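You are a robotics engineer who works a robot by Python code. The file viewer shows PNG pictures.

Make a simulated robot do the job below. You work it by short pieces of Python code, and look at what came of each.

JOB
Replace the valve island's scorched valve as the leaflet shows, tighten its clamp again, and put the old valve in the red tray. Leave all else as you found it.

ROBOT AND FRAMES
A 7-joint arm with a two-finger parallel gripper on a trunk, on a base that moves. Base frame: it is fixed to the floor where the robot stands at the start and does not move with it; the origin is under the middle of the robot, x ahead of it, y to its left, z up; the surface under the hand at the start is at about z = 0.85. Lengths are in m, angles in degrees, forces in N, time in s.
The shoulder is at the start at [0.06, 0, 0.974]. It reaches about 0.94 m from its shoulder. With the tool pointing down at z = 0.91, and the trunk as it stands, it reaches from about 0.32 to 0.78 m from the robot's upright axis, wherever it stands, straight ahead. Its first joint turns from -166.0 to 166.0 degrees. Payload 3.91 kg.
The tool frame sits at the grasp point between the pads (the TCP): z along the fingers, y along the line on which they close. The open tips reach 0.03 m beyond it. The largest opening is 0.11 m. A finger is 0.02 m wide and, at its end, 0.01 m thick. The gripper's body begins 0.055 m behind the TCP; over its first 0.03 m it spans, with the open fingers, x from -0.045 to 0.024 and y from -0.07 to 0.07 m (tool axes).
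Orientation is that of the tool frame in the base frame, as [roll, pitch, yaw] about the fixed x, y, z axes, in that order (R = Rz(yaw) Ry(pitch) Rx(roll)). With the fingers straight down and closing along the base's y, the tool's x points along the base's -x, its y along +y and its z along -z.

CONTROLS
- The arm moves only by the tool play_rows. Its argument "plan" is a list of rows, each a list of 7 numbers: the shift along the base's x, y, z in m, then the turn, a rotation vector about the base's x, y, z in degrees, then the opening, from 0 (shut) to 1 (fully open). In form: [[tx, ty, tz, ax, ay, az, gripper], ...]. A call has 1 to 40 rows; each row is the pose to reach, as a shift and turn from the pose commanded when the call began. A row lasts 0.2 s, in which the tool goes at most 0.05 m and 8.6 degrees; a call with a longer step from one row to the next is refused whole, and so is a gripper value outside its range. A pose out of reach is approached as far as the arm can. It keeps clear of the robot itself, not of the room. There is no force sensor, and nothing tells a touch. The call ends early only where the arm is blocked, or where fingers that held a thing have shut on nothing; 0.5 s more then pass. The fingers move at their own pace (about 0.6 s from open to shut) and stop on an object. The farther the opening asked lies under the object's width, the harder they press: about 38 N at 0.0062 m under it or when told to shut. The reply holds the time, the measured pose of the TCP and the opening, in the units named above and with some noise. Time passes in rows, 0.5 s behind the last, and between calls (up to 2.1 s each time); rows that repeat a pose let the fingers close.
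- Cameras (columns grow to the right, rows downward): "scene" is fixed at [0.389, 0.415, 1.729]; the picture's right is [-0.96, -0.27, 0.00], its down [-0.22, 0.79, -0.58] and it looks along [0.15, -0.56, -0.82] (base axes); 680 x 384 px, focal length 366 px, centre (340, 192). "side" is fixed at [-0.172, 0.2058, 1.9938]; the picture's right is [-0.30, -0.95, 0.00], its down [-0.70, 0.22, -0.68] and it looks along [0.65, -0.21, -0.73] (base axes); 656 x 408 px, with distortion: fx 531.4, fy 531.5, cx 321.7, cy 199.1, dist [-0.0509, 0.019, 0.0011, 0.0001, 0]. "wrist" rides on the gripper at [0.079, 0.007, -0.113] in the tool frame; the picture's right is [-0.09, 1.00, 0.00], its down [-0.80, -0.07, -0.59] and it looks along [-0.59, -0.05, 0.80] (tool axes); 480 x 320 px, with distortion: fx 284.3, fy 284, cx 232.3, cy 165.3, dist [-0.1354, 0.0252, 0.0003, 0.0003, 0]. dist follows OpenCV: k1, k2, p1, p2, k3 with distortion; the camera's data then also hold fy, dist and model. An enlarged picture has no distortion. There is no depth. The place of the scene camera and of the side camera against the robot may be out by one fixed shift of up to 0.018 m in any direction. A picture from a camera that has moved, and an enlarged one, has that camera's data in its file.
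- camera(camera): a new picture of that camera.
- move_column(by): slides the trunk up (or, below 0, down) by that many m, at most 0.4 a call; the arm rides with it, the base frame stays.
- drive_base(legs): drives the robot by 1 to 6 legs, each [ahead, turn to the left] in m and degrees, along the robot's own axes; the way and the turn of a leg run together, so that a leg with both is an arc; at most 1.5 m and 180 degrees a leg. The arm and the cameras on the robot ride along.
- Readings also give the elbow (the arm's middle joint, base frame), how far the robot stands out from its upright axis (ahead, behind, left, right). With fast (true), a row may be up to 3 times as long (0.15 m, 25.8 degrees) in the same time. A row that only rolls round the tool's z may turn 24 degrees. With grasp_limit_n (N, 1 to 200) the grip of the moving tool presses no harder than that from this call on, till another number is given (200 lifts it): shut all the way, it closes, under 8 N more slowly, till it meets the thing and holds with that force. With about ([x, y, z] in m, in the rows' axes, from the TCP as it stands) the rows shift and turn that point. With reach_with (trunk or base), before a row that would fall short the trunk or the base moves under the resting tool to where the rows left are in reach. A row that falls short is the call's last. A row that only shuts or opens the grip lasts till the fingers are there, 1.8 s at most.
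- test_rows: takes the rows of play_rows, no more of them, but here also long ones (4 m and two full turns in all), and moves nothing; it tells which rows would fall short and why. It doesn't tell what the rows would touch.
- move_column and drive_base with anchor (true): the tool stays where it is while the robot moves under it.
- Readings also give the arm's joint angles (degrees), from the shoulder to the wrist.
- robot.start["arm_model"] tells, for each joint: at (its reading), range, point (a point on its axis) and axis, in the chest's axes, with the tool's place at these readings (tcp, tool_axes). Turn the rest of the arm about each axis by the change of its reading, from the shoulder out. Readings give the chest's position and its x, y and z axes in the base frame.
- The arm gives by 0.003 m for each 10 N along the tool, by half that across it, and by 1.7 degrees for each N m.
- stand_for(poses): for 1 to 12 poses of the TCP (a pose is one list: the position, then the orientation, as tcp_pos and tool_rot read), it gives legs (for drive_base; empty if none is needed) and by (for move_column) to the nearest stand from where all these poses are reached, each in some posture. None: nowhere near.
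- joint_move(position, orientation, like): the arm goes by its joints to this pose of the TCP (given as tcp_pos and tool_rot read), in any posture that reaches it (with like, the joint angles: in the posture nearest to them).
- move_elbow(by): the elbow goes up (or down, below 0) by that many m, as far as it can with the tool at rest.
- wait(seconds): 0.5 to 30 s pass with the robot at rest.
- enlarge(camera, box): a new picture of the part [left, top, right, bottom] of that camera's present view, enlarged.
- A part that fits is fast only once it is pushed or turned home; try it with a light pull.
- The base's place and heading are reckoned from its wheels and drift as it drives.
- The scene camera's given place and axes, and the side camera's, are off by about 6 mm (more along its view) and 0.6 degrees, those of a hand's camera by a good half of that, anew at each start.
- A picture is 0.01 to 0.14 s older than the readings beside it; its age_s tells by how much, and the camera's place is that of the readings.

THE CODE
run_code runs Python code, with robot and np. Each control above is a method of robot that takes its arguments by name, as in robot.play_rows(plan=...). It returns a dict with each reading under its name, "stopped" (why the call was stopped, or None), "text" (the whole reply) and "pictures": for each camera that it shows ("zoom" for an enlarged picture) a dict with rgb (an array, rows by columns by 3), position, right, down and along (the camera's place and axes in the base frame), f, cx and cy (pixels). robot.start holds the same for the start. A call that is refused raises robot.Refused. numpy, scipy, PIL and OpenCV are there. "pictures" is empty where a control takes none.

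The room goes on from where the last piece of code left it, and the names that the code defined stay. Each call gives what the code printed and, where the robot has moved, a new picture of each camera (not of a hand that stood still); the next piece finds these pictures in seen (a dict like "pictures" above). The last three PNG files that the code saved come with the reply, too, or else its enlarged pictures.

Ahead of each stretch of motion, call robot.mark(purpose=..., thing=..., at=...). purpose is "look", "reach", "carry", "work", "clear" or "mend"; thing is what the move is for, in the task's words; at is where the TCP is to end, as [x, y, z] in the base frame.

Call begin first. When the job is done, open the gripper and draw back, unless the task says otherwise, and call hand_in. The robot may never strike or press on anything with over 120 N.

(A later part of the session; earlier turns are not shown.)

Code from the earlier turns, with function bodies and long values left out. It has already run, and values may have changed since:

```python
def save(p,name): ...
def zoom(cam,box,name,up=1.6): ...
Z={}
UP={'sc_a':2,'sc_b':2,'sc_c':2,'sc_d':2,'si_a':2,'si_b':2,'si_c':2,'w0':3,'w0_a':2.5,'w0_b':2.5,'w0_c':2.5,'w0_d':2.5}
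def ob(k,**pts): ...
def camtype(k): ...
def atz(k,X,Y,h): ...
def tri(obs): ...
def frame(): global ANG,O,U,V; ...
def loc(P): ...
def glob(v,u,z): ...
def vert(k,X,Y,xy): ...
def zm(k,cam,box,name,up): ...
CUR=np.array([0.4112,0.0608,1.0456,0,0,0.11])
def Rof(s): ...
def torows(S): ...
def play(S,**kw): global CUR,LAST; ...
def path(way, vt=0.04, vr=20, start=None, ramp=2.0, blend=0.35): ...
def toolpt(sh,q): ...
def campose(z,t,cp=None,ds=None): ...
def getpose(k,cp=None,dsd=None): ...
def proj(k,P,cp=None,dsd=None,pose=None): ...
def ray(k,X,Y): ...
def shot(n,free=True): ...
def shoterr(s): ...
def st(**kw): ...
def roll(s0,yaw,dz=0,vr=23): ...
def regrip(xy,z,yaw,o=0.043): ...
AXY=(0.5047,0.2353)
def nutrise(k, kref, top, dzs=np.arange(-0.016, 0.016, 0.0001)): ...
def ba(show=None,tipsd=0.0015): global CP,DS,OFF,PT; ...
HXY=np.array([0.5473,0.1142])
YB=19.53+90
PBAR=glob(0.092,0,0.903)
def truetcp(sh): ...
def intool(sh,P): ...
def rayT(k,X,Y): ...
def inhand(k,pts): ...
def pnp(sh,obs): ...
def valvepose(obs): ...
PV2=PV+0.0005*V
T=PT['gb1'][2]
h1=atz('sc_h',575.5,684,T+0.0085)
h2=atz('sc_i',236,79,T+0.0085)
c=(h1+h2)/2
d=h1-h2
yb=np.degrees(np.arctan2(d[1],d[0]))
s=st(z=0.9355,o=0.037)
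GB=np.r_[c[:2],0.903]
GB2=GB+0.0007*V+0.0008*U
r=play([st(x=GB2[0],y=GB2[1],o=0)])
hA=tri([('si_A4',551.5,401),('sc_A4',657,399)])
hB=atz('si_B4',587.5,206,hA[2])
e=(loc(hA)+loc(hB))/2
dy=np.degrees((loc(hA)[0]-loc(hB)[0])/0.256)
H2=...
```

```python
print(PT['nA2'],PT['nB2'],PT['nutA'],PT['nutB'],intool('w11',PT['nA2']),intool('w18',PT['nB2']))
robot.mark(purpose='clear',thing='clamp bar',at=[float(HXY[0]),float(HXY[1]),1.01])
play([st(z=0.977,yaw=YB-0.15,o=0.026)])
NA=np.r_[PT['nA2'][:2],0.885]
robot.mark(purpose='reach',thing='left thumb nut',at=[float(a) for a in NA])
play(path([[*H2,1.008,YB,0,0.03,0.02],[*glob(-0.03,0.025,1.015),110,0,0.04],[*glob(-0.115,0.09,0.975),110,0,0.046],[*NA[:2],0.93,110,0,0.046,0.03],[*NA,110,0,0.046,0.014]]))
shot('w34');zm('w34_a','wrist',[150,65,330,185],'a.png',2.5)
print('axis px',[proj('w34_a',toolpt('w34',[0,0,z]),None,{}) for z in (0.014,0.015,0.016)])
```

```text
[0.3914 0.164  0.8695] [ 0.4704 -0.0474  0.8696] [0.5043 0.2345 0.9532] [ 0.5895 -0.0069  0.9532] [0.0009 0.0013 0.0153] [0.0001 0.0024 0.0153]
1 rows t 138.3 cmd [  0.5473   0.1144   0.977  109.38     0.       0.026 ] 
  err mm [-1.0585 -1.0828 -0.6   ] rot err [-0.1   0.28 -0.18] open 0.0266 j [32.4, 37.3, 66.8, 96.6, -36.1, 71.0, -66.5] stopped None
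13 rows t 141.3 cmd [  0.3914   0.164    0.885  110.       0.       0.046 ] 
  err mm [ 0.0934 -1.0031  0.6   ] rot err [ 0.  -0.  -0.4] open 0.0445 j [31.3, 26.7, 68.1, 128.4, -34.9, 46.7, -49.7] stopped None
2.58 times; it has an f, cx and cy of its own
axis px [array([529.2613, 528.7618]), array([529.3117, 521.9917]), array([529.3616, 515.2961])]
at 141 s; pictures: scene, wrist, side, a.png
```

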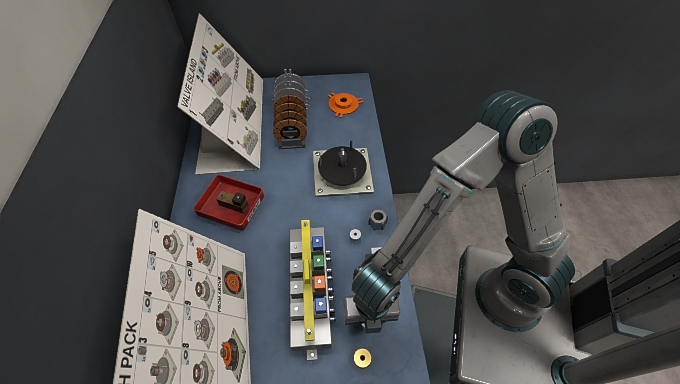

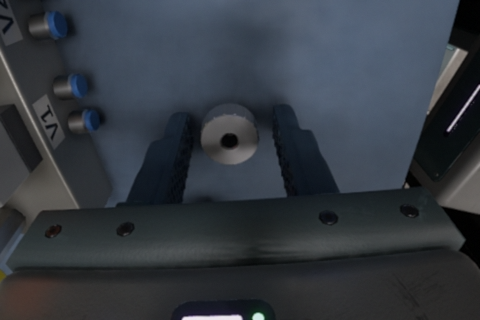

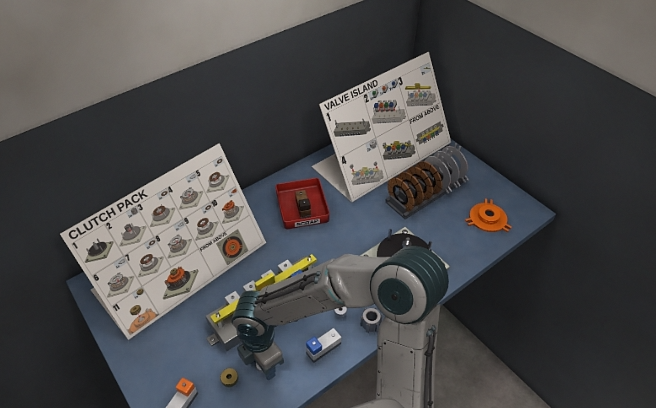

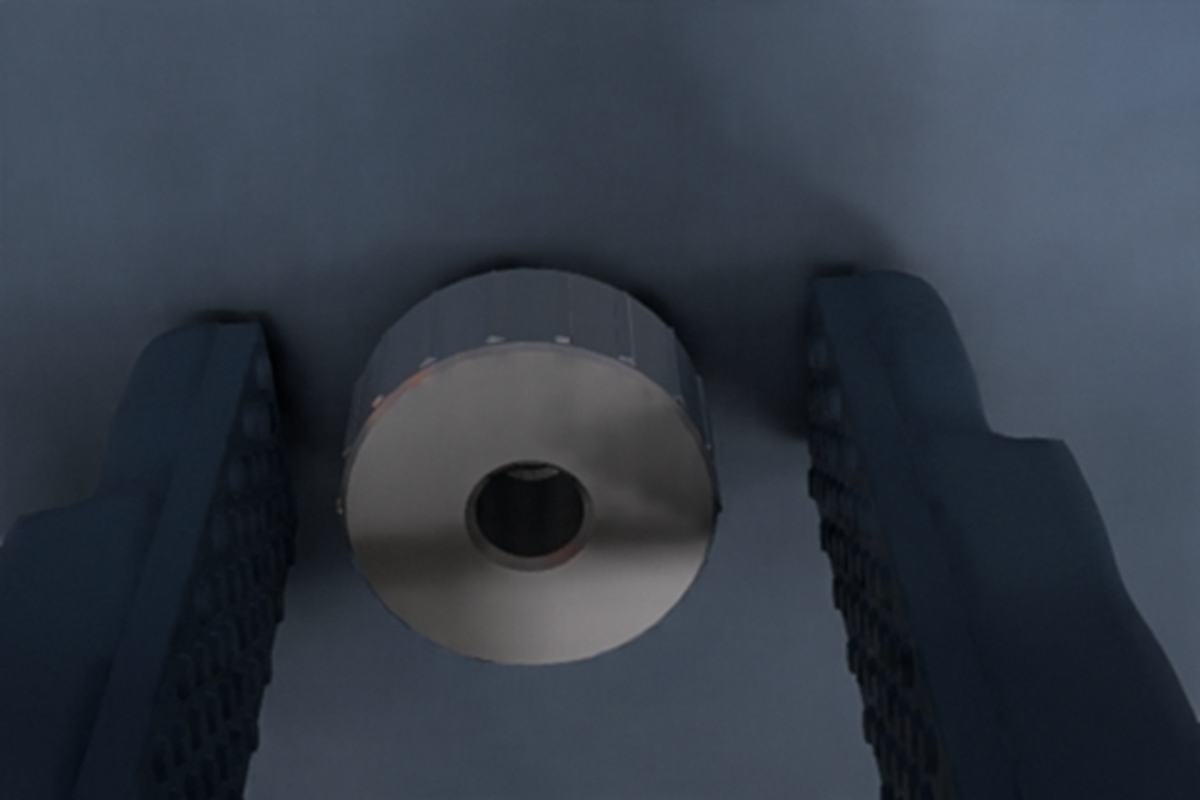

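```python
NA2=NA+0.001*V
r=play([st(x=NA2[0],y=NA2[1],o=0)])
zm('w35_a','wrist',[150,65,330,185],'a.png',2.5)
robot.mark(purpose='carry',thing='left thumb nut onto its stud',at=[*AXY,0.973])
if 0.027<r['opening']<0.031:
    play(path([[*NA2[:2],0.92,116,0,0,0.02],[*glob(-0.095,0.108,1.0),155,0,0],[*glob(-0.006,0.127,1.008),195,0,0,0.025],[*AXY,0.998,200,0,0,0.008],[*AXY,0.988,200,0,0,0.006]]))
    shot('w36');zm('w36_a','wrist',[170,40,370,180],'a.png',2.5)
    zm('si_n6','side',[195,280,295,348],'b.png',2)
    zm('w36_b','wrist',[290,30,480,190],'c.png',2.5)
```

```text
1 rows t 141.8 cmd [  0.3923   0.1643   0.885  110.       0.       0.    ] 
  err mm [-1.1495 -0.3361  0.2   ] rot err [ 0.  -0.  -0.4] open 0.0287 j [31.1, 26.8, 67.9, 128.2, -35.0, 46.8, -49.6] stopped None
2.58 times; it has an f, cx and cy of its own
17 rows t 145.4 cmd [  0.5047   0.2353   0.988  200.       0.       0.    ] 
  err mm [-0.6  0.3 -1.2] rot err [-0.03  0.09  0.1 ] open 0.0287 j [22.5, 49.8, 84.1, 95.3, -50.0, 82.1, -132.3] stopped None
2.15 times; it has an f, cx and cy of its own
5.99 times; it has an f, cx and cy of its own
1.74 times; it has an f, cx and cy of its own
at 145 s; pictures: scene, wrist, side, a.png, b.png, c.png
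```

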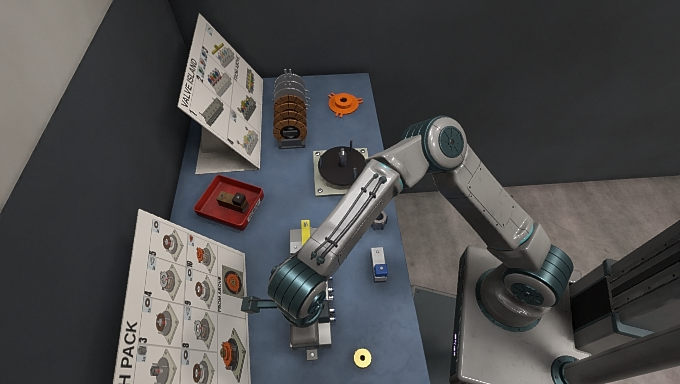

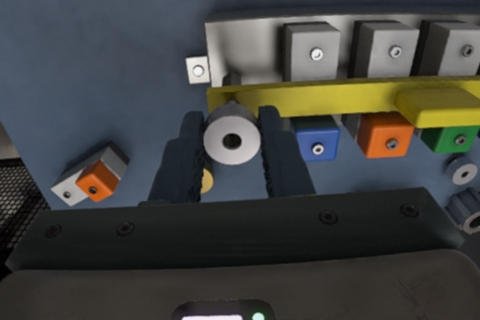

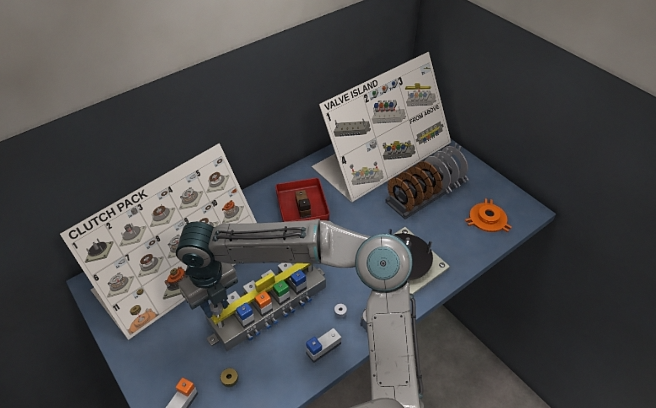

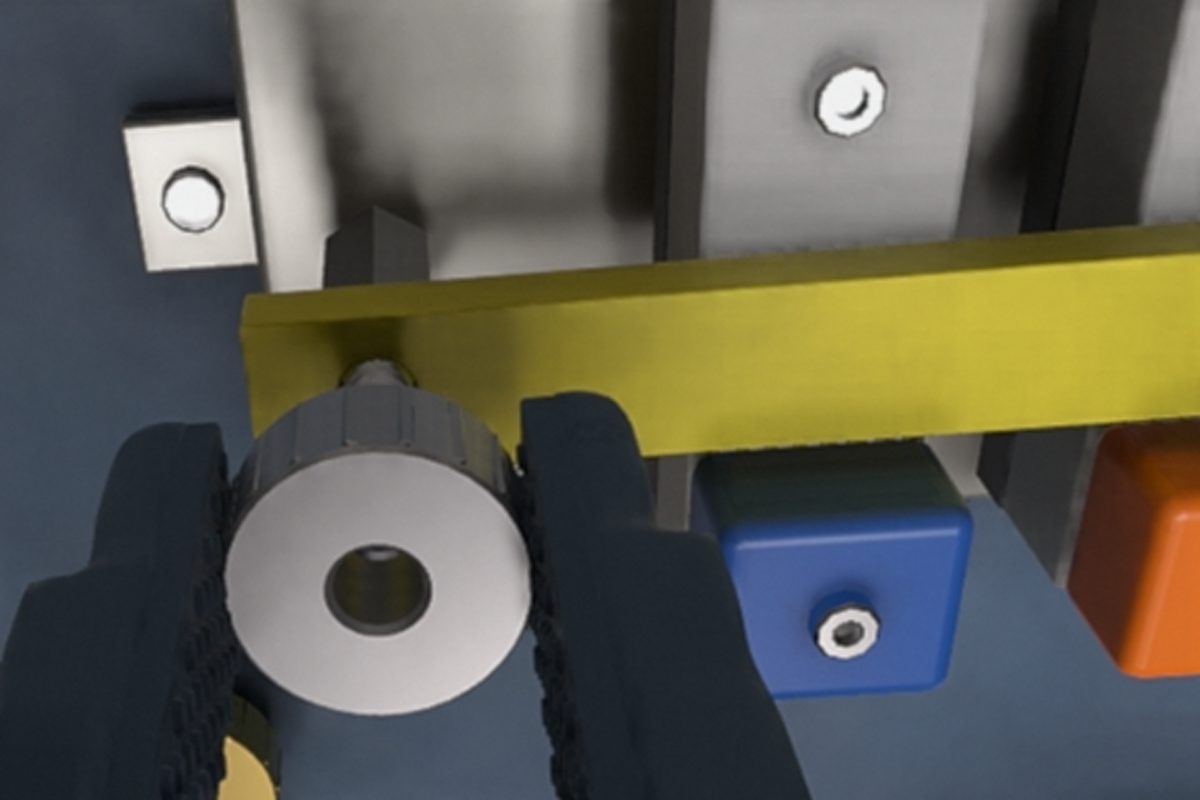

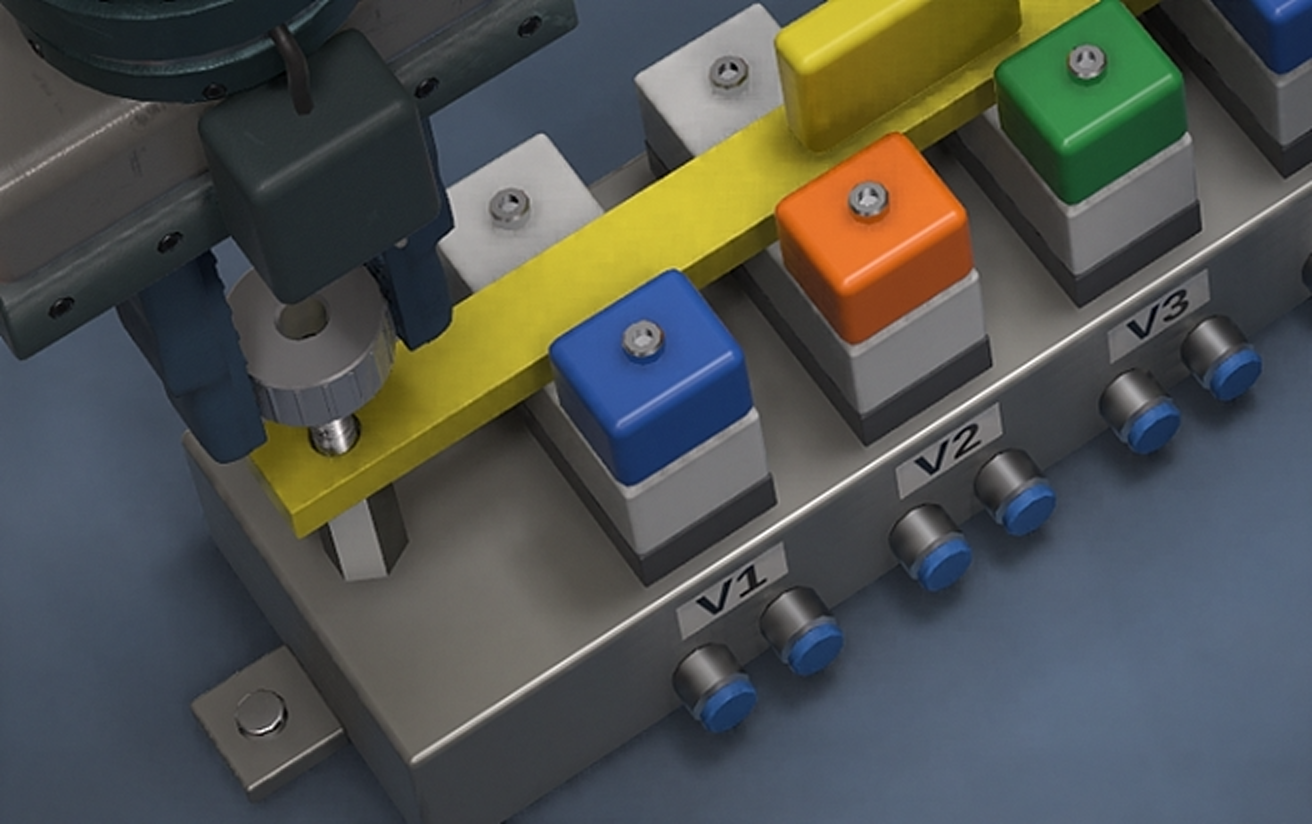

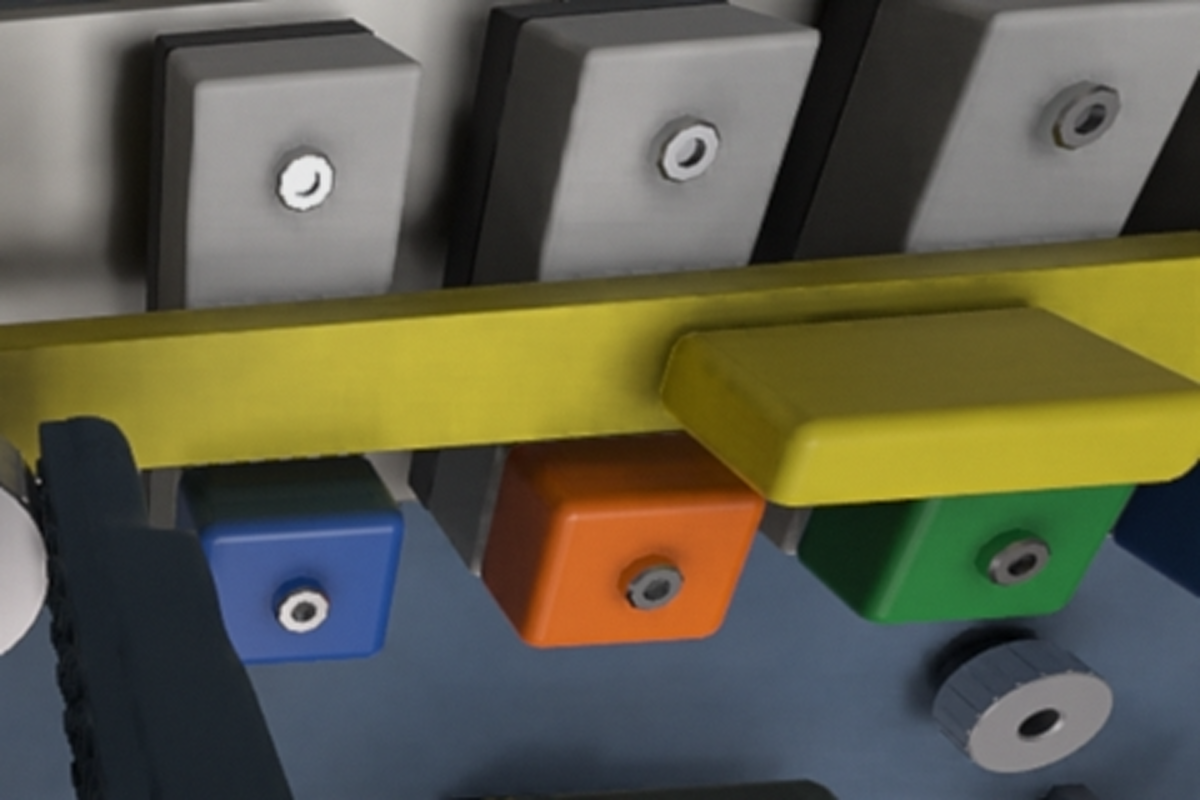

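```python
pnp('w36',[('w36_a','tab',193,201),('w36_a','r1',851,101),('w36_a','c1',848,632),('w36_b','r2',690,151),('w36_b','c2',656,587),('w36_b','nB2',1040,724)])
n=tri([('w36_a',378,590),('si_n6',302,317)]);e=n-PT['nutA'];print(loc(n),e*1000)
if np.linalg.norm(e[:2])<0.0015:
    A2=np.array(AXY)-0.8*e[:2]
    ZA=0.988-e[2];print('seated TCP z',ZA)
    play(path([[*A2,0.985,200,0,0,0.003],[*A2,ZA+0.0035,200,0,0,0.004]]))
    shot('w37',False);zm('w37_a','wrist',[170,40,370,180],'a.png',2.5)
    zm('si_n7','side',[195,280,295,348],'b.png',2)
    zm('w37_z','wrist',[192,105,272,165],'c.png',2)
```

```text
pnp [-0.03  0.04 -0.08] [-0.02 -0.18 -1.02] [-0.4 -0.1  0.   1.1  0.2 -0.8  0.3  0.1 -0.3 -0.6  0.1  0.2 -0.2  0.3 -0.6 -0.  -0.2 -1. ]
[-0.0009  0.1282  0.9727] [-0.8635 -0.1428 19.4101]
seated TCP z 0.9685899155161999
7 rows t 146.9 cmd [  0.5054   0.2354   0.9721 200.       0.       0.    ] 
  err mm [-0.1908 -0.1142  1.4101] rot err [0.09 0.03 0.1 ] open 0.0287 j [22.3, 50.6, 83.0, 96.3, -50.9, 80.5, -131.8] stopped None
2.15 times; it has an f, cx and cy of its own
5.99 times; it has an f, cx and cy of its own
5.28 times; it has an f, cx and cy of its own
at 147 s; pictures: scene, wrist, side, a.png, b.png, c.png
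```

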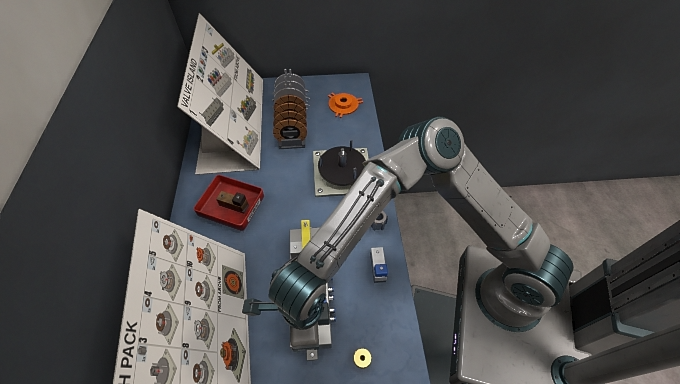

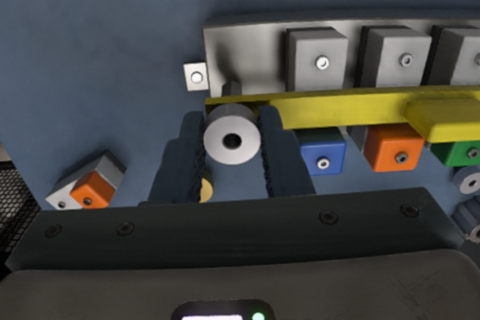

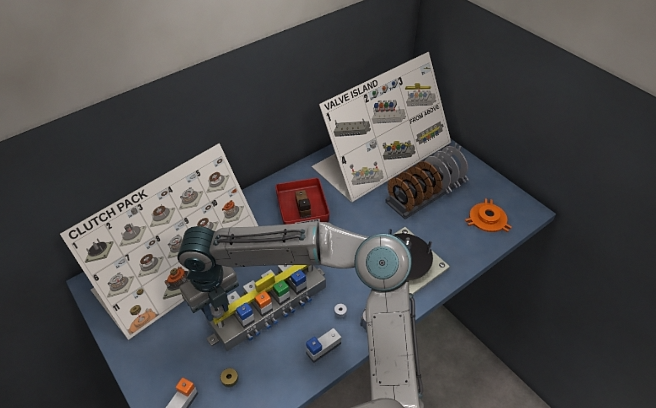

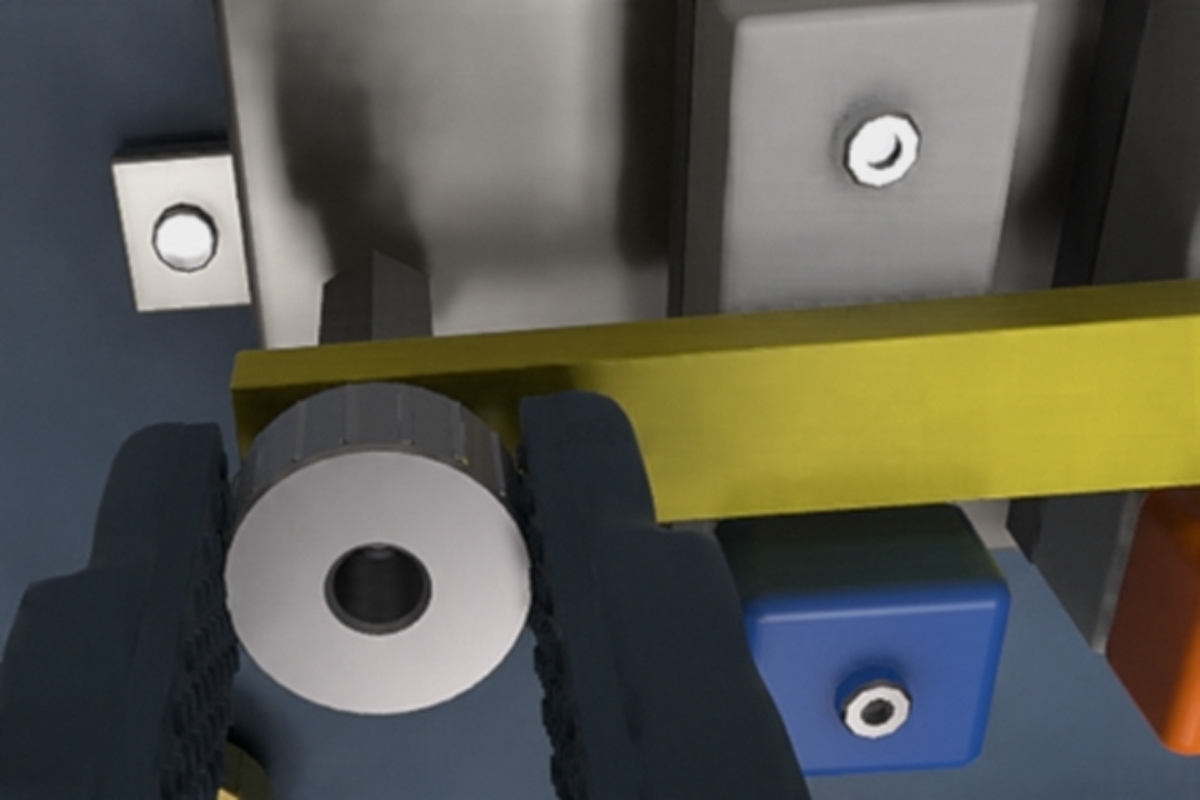

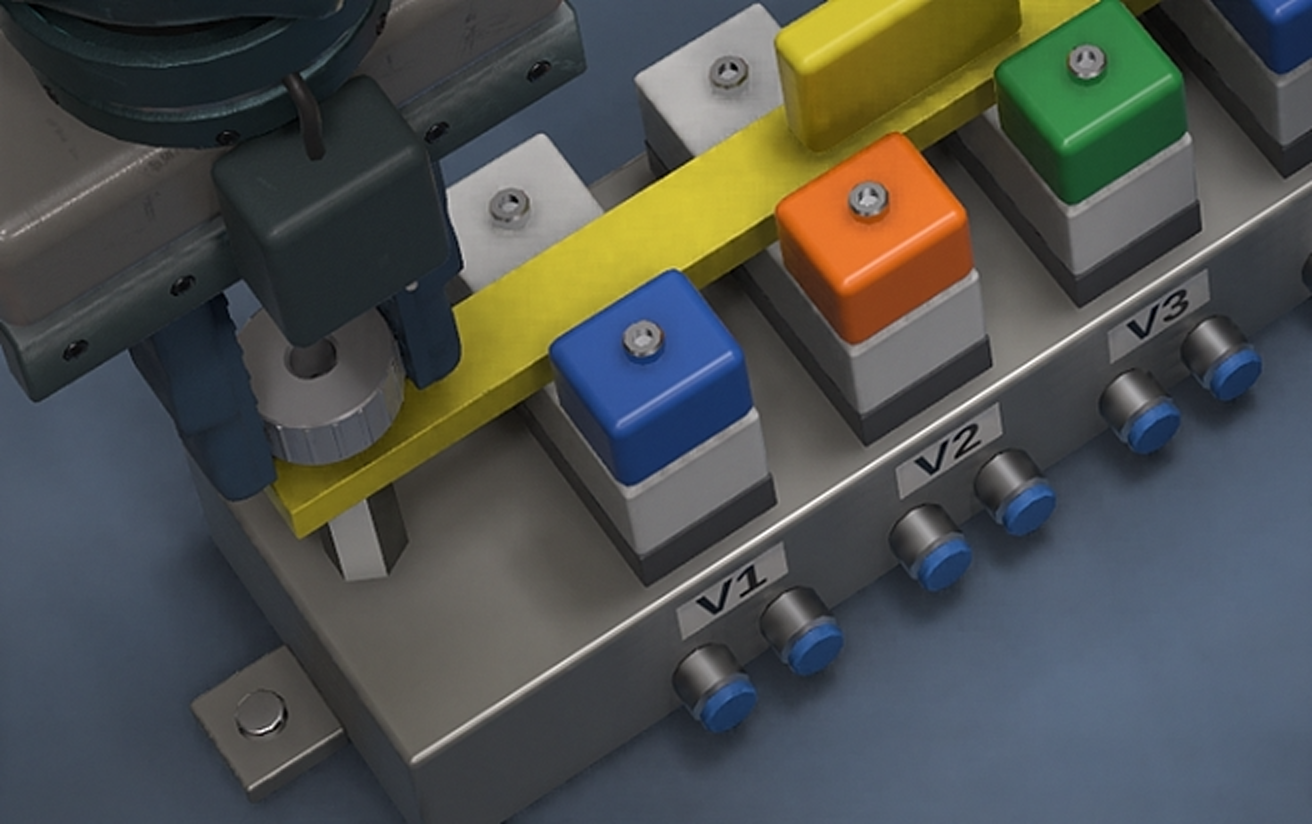

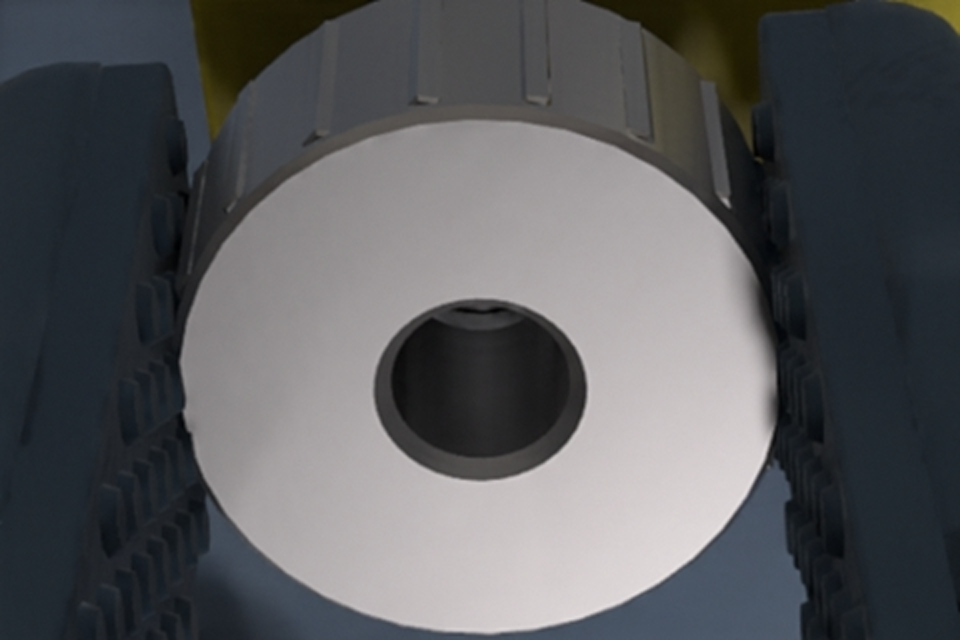

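```python
robot.mark(purpose='work',thing='left thumb nut: screw on',at=[*AXY,0.9705])
e=st(x=0.5049,y=0.2352,yaw=-135,z=ZA+0.002)
r=play(path([e],vr=23,ramp=1.5));tA=335
zm('w38_z','wrist',[192,105,272,165],'a.png',2)
zm('w38_a','wrist',[150,65,330,185],'b.png',2.5)
```

```text
17 rows t 150.7 cmd [   0.5049    0.2352    0.9706 -135.        0.        0.    ] 
  err mm [0.9    0.5    1.8101] rot err [0.14 0.   0.  ] open 0.0287 j [-19.4, 22.4, 10.9, 96.4, -4.5, 61.5, 166.7] stopped None
5.28 times; it has an f, cx and cy of its own
2.58 times; it has an f, cx and cy of its own
at 151 s; pictures: scene, wrist, side, a.png, b.png
```

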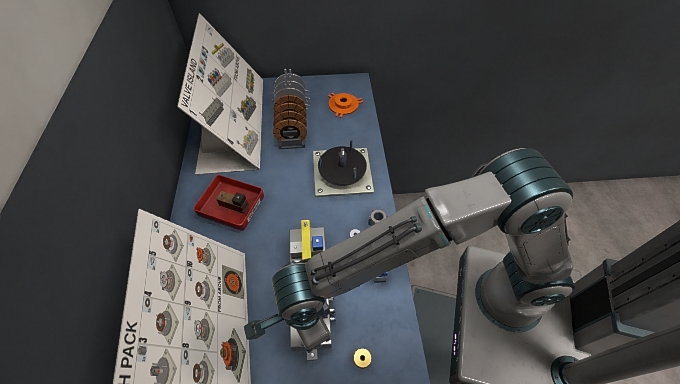

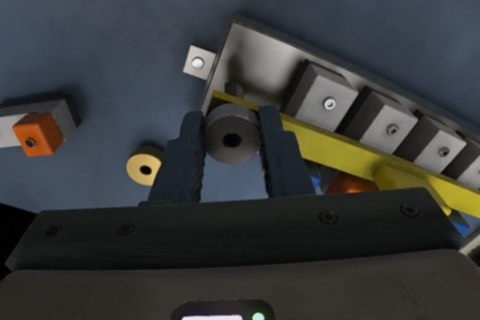

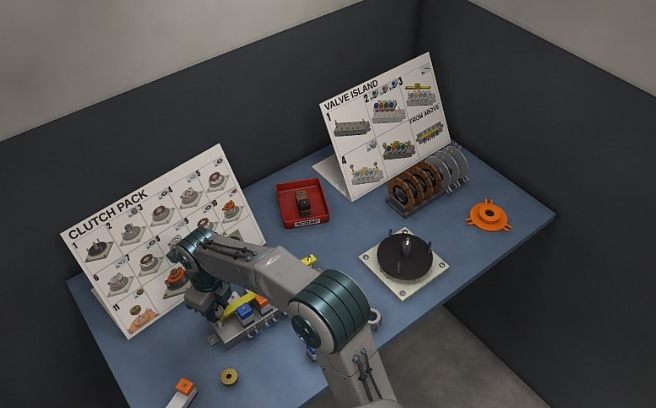

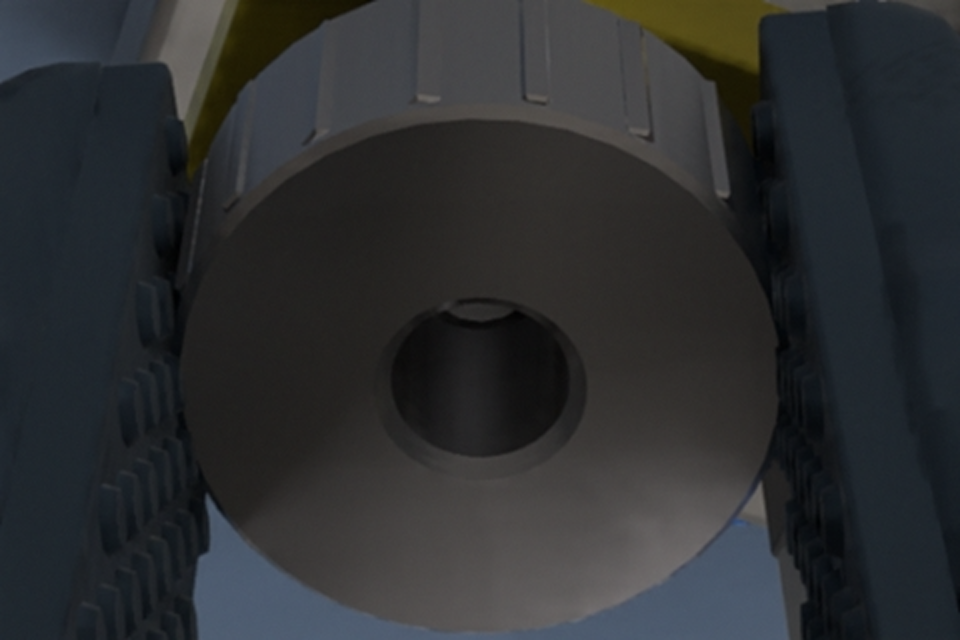

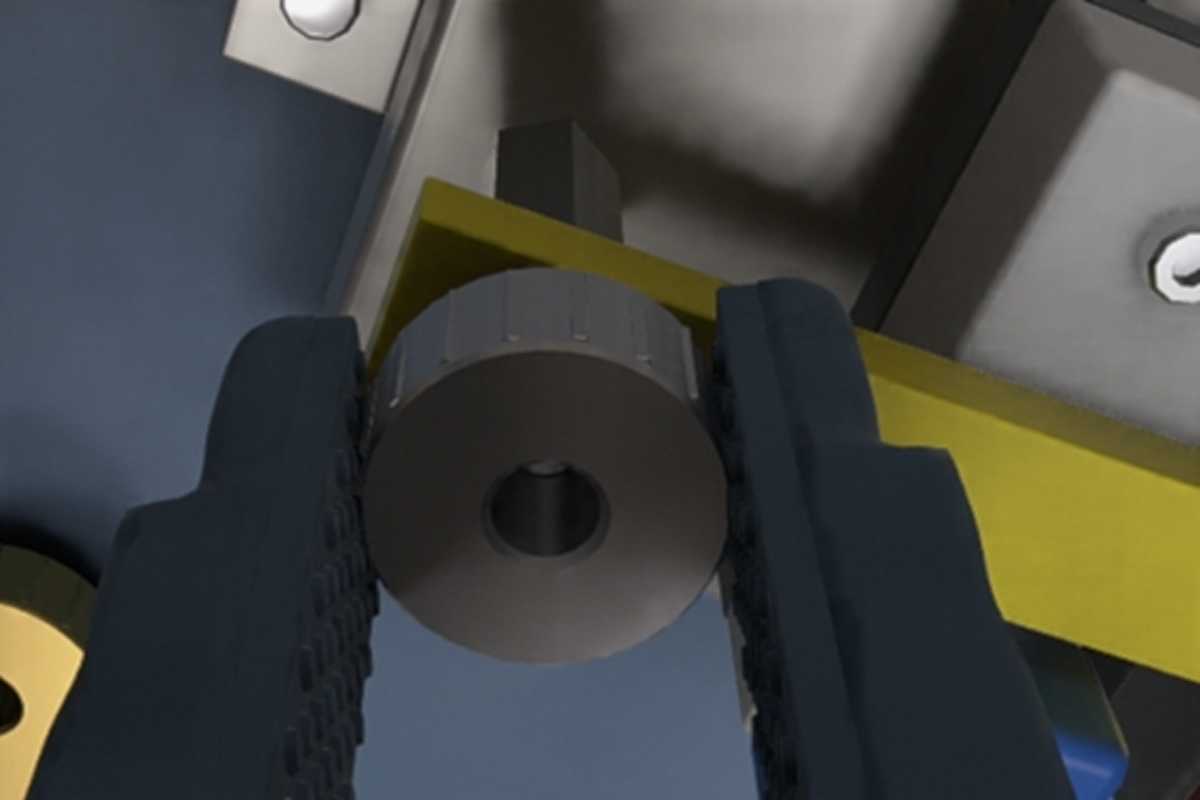

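```python
AXY=(0.5049,0.2353)
for i in range(2):
    z=ZA+0.005-0.00125*tA/360
    robot.mark(purpose='work',thing='left thumb nut: screw on',at=[*AXY,float(z-0.0018)])
    r=regrip(AXY,z,232)
    if r['stopped'] or not 0.027<r['opening']<0.031: break
    r=play(roll(CUR,-135,-0.0018)); tA+=367
    zm('w39_a','wrist',[150,65,330,185],'ab'[i]+'.png',2.5)
    if r['stopped']: break
zm('w39_z','wrist',[192,105,272,165],'c.png',2);print(tA,r['text'])
```

```text
20 rows t 155.3 cmd [  0.5049   0.2353   0.9724 232.       0.       0.    ] 
  err mm [ 0.5    -0.1    -0.7267] rot err [ 0.1 -0.2 -0. ] open 0.0287 j [23.0, 55.4, 88.1, 96.8, -55.8, 84.5, -160.4] stopped None
18 rows t 159.3 cmd [   0.5049    0.2353    0.9706 -135.        0.        0.    ] 
  err mm [ 1.1    -0.5    -0.7267] rot err [-0.  -0.  -0.3] open 0.0287 j [-20.1, 22.4, 10.1, 96.8, -4.4, 61.2, 166.8] stopped None
2.58 times; it has an f, cx and cy of its own
20 rows t 164.4 cmd [  0.5049   0.2353   0.9712 232.       0.       0.    ] 
  err mm [ 1.5    -0.1    -1.2524] rot err [0.06 0.08 0.2 ] open 0.0286 j [22.9, 55.4, 87.7, 96.7, -55.6, 84.3, -160.8] stopped None
18 rows t 168.4 cmd [   0.5049    0.2353    0.9694 -135.        0.        0.    ] 
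  err mm [-0.3     0.5     0.9476] rot err [-0.07  0.07 -0.2 ] open 0.0286 j [-19.0, 22.7, 11.5, 96.6, -5.0, 61.4, 167.2] stopped None
2.58 times; it has an f, cx and cy of its own
5.28 times; it has an f, cx and cy of its own
1069 time: 168.4
tcp_pos: [0.5046, 0.2358, 0.9703]
tool_rot: [-180.0, 0.1, 44.8]
opening: 0.0286
joint angles: [-19.0, 22.7, 11.5, 96.6, -5.0, 61.4, 167.2]
elbow: [0.2302, 0.0673, 1.3088]
joints allow a turn about the tool's z of: [10.0, -360.0]
trunk travel left (down, up): [-0.419, 0.191]
robot x, y, heading: [0.0009, -0.0013, 0.2]
stands out: [0.591, 0.25, 0.31, 0.258]
chest position: [0.0002, 0.001, 0.9731]
chest axes: [[1.0, -0.0001, 0.0], [0.0001, 1.0, -0.0002], [0.0, 0.0002, 1.0]]
at 168 s; pictures: scene, wrist, side, a.png, b.png, c.png
```

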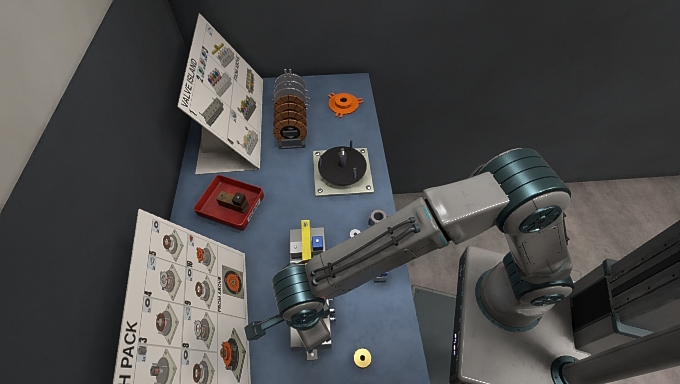

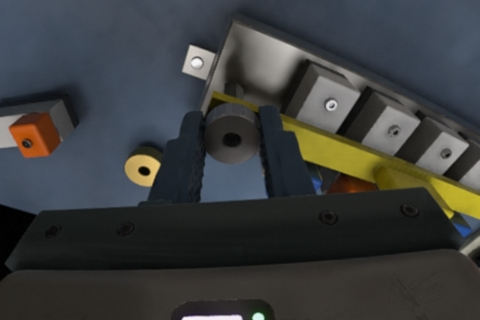

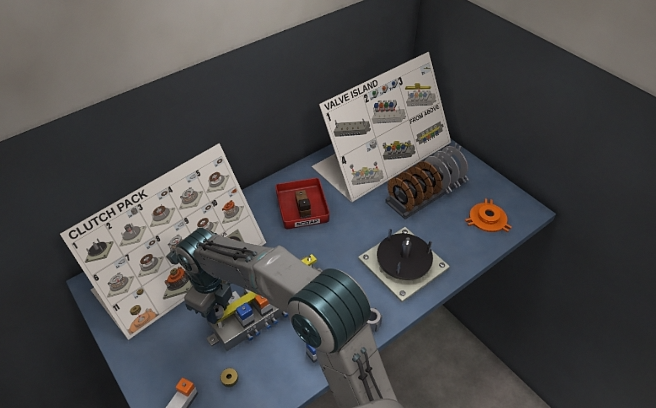

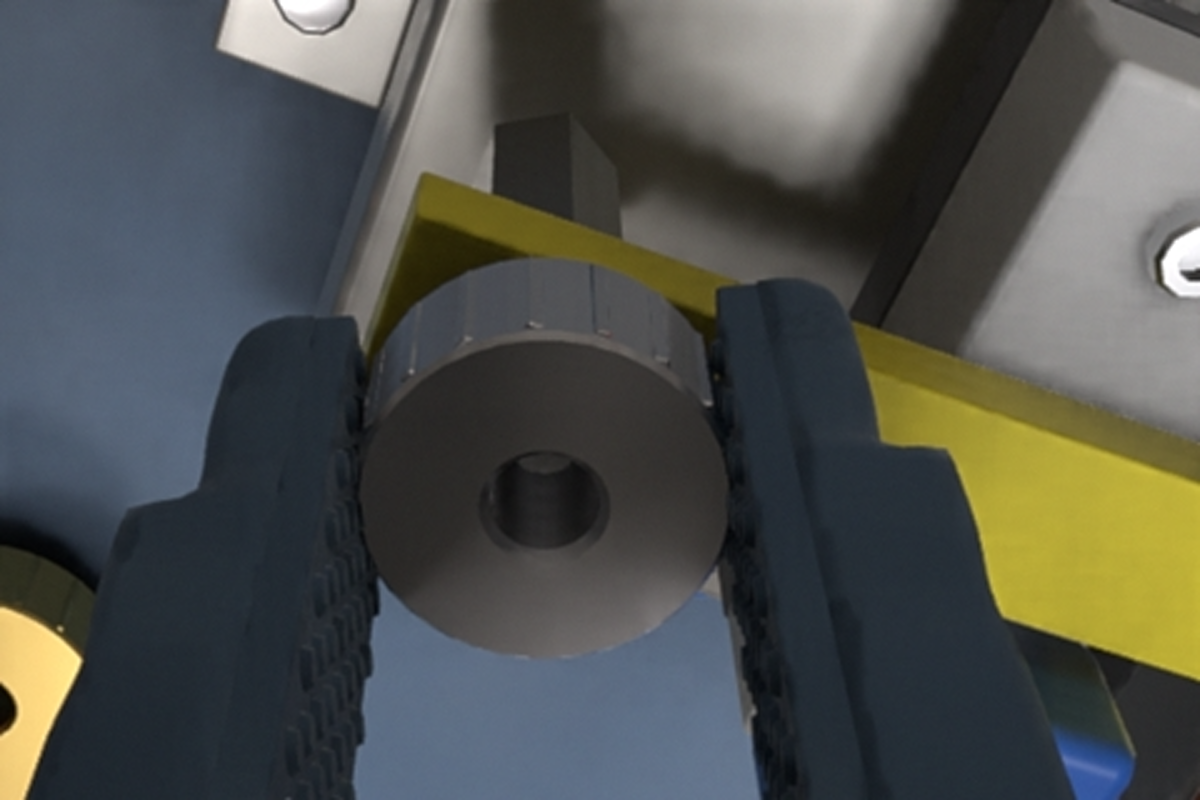

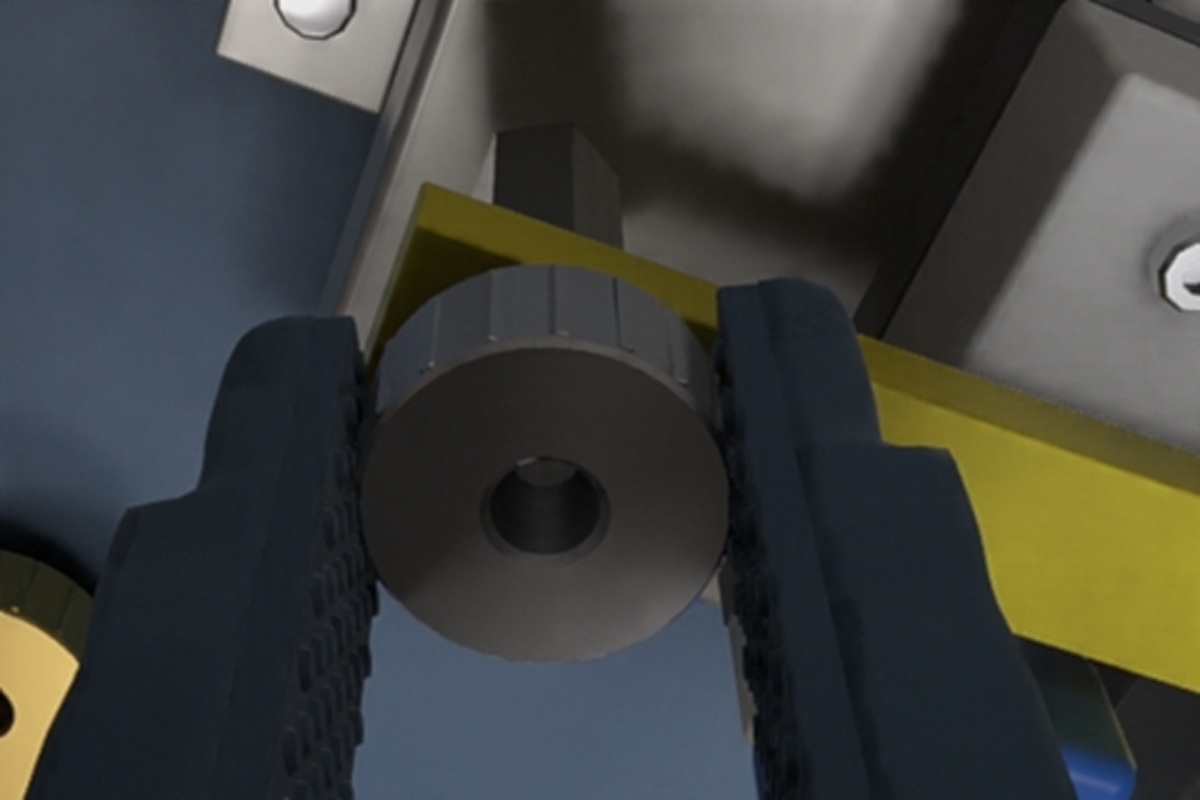

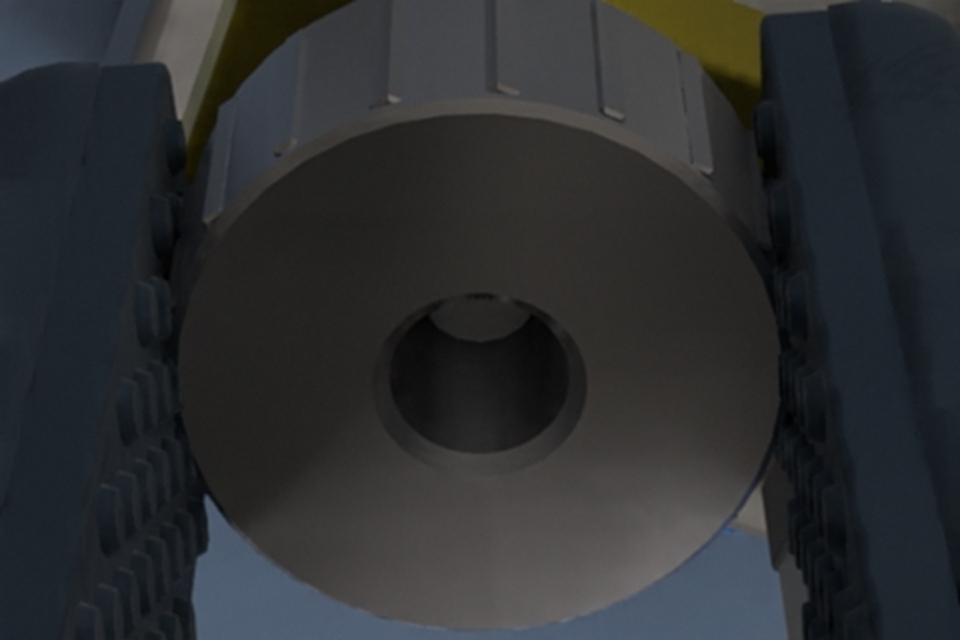

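```python
z=ZA+0.005-0.00125*tA/360
robot.mark(purpose='work',thing='left thumb nut: tighten',at=[*AXY,float(z-0.0015)])
r=regrip(AXY,z,242)
zm('w40_z','wrist',[192,105,272,165],'a.png',2)
if not r['stopped'] and 0.027<r['opening']<0.031:
    S1=roll(CUR,-75,-0.0013)[:-1]
    s=S1[-1];n=int(np.ceil((s[3]+110)/8));S2=np.array([s+np.array([0,0,-0.0002,-110-s[3],0,0])*(i+1)/n for i in range(n)])
    r=play(np.vstack([S1,S2]));tA+=352
    zm('w41_z','wrist',[192,105,272,165],'b.png',2)
    zm('w41_a','wrist',[150,65,330,185],'c.png',2.5)
```

```text
20 rows t 173.5 cmd [  0.5049   0.2353   0.9699 242.       0.       0.    ] 
  err mm [-0.6     0.2     0.6219] rot err [ 0.09 -0.05  0.1 ] open 0.0287 j [23.0, 56.9, 89.3, 96.8, -57.1, 85.6, -169.7] stopped None
5.28 times; it has an f, cx and cy of its own
21 rows t 178.1 cmd [   0.5049    0.2353    0.9684 -110.        0.        0.    ] 
  err mm [-0.9     1.6    -0.2033] rot err [-0.09  0.03  0.2 ] open 0.0287 j [-15.0, 23.1, 16.8, 97.0, -7.5, 61.1, 144.1] stopped None
5.28 times; it has an f, cx and cy of its own
2.58 times; it has an f, cx and cy of its own
at 178 s; pictures: scene, wrist, side, a.png, b.png, c.png
```

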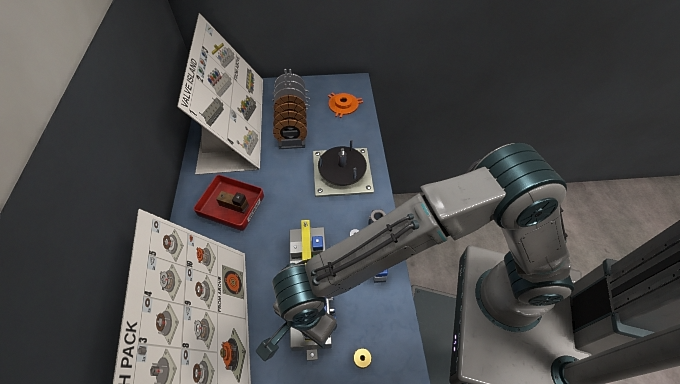

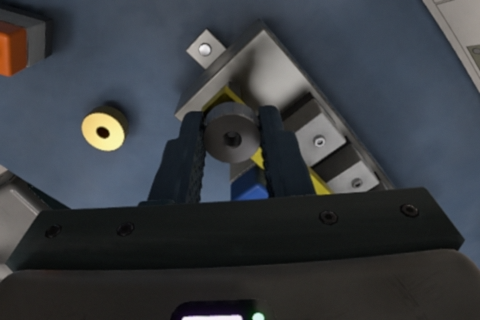

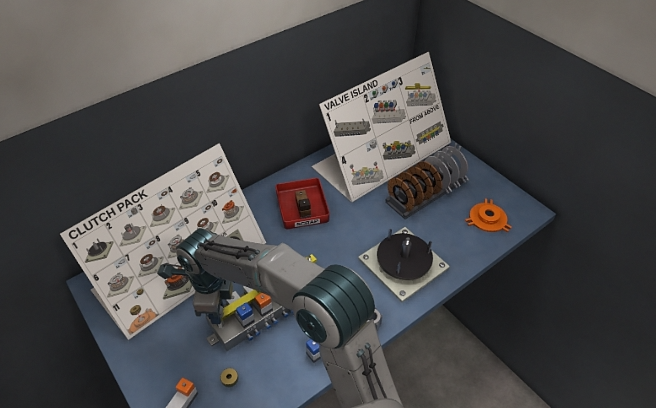

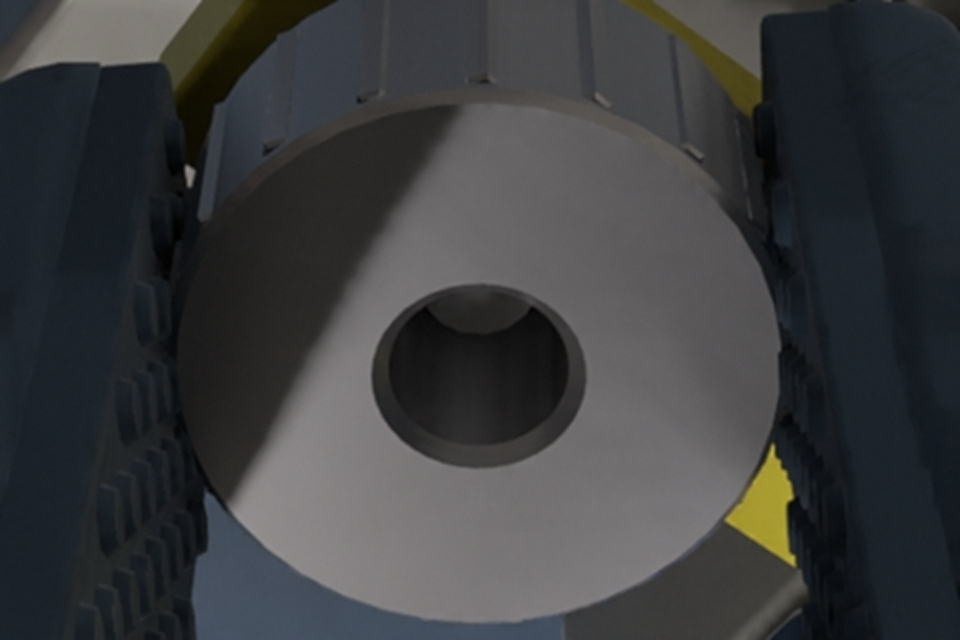

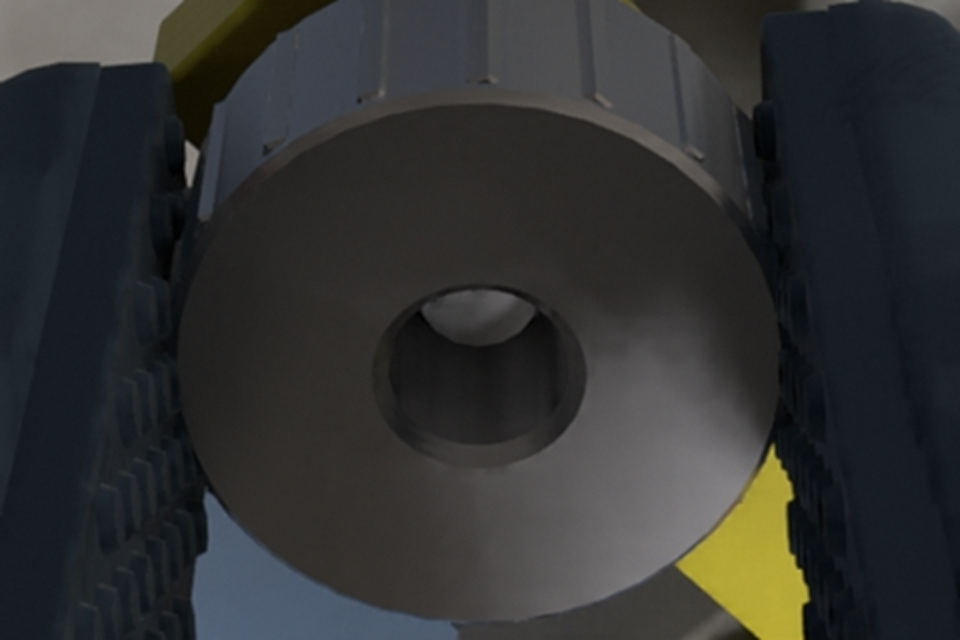

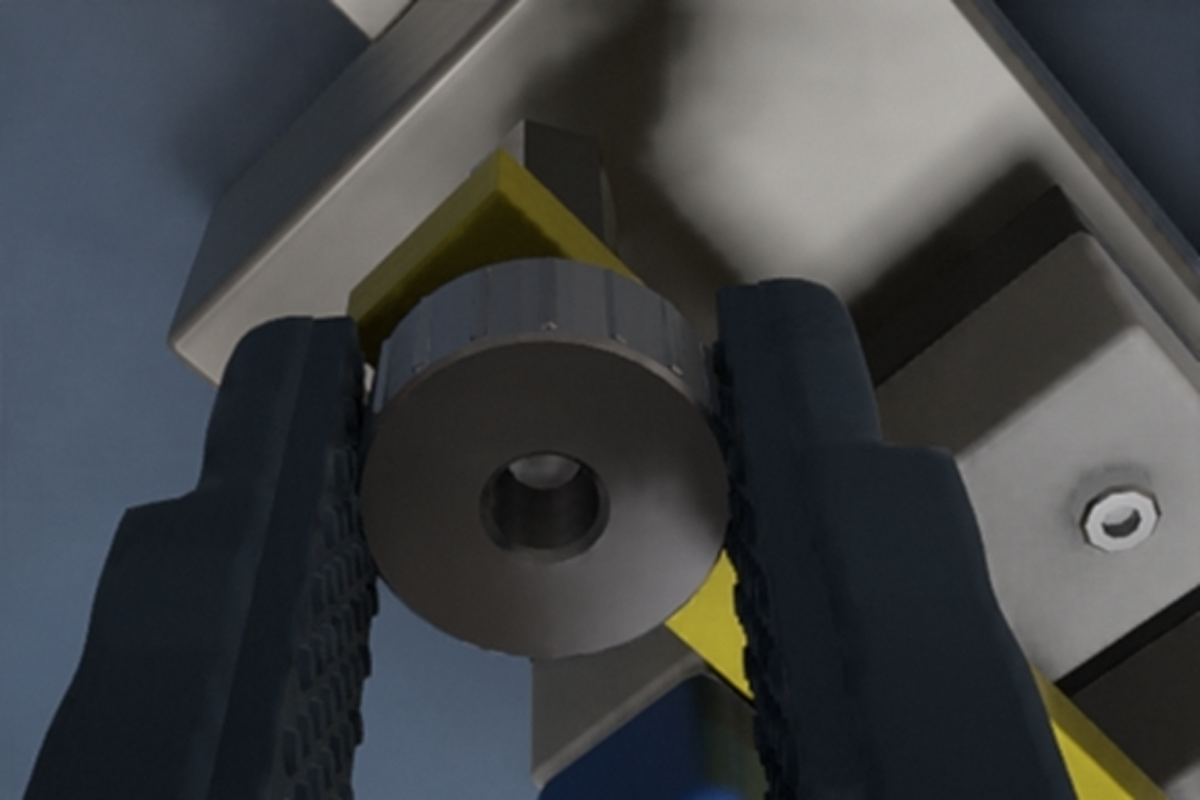

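```python
r=play(path([st(yaw=-138)],vr=7,ramp=1));tA+=28
zm('w42_z','wrist',[192,105,272,165],'a.png',2);print(r['text'])
```

```text
5 rows t 179.4 cmd [   0.5049    0.2353    0.9684 -138.        0.        0.    ] 
  err mm [-0.9     1.6    -0.3033] rot err [-0.07  0.07  0.1 ] open 0.0287 j [-19.7, 22.6, 10.7, 97.0, -4.7, 60.9, 169.7] stopped None
5.28 times; it has an f, cx and cy of its own
time: 179.4
tcp_pos: [0.504, 0.2369, 0.9681]
tool_rot: [-180.0, 0.1, 42.1]
opening: 0.0287
joint angles: [-19.7, 22.6, 10.7, 97.0, -4.7, 60.9, 169.7]
elbow: [0.2247, 0.0666, 1.313]
joints allow a turn about the tool's z of: [10.0, -360.0]
trunk travel left (down, up): [-0.419, 0.191]
robot x, y, heading: [0.0009, -0.0013, 0.2]
stands out: [0.593, 0.25, 0.306, 0.258]
chest position: [0.0001, 0.0002, 0.9752]
chest axes: [[1.0, 0.0, 0.0], [0.0, 1.0, -0.0001], [0.0, 0.0001, 1.0]]
at 179 s; pictures: scene, wrist, side, a.png
```

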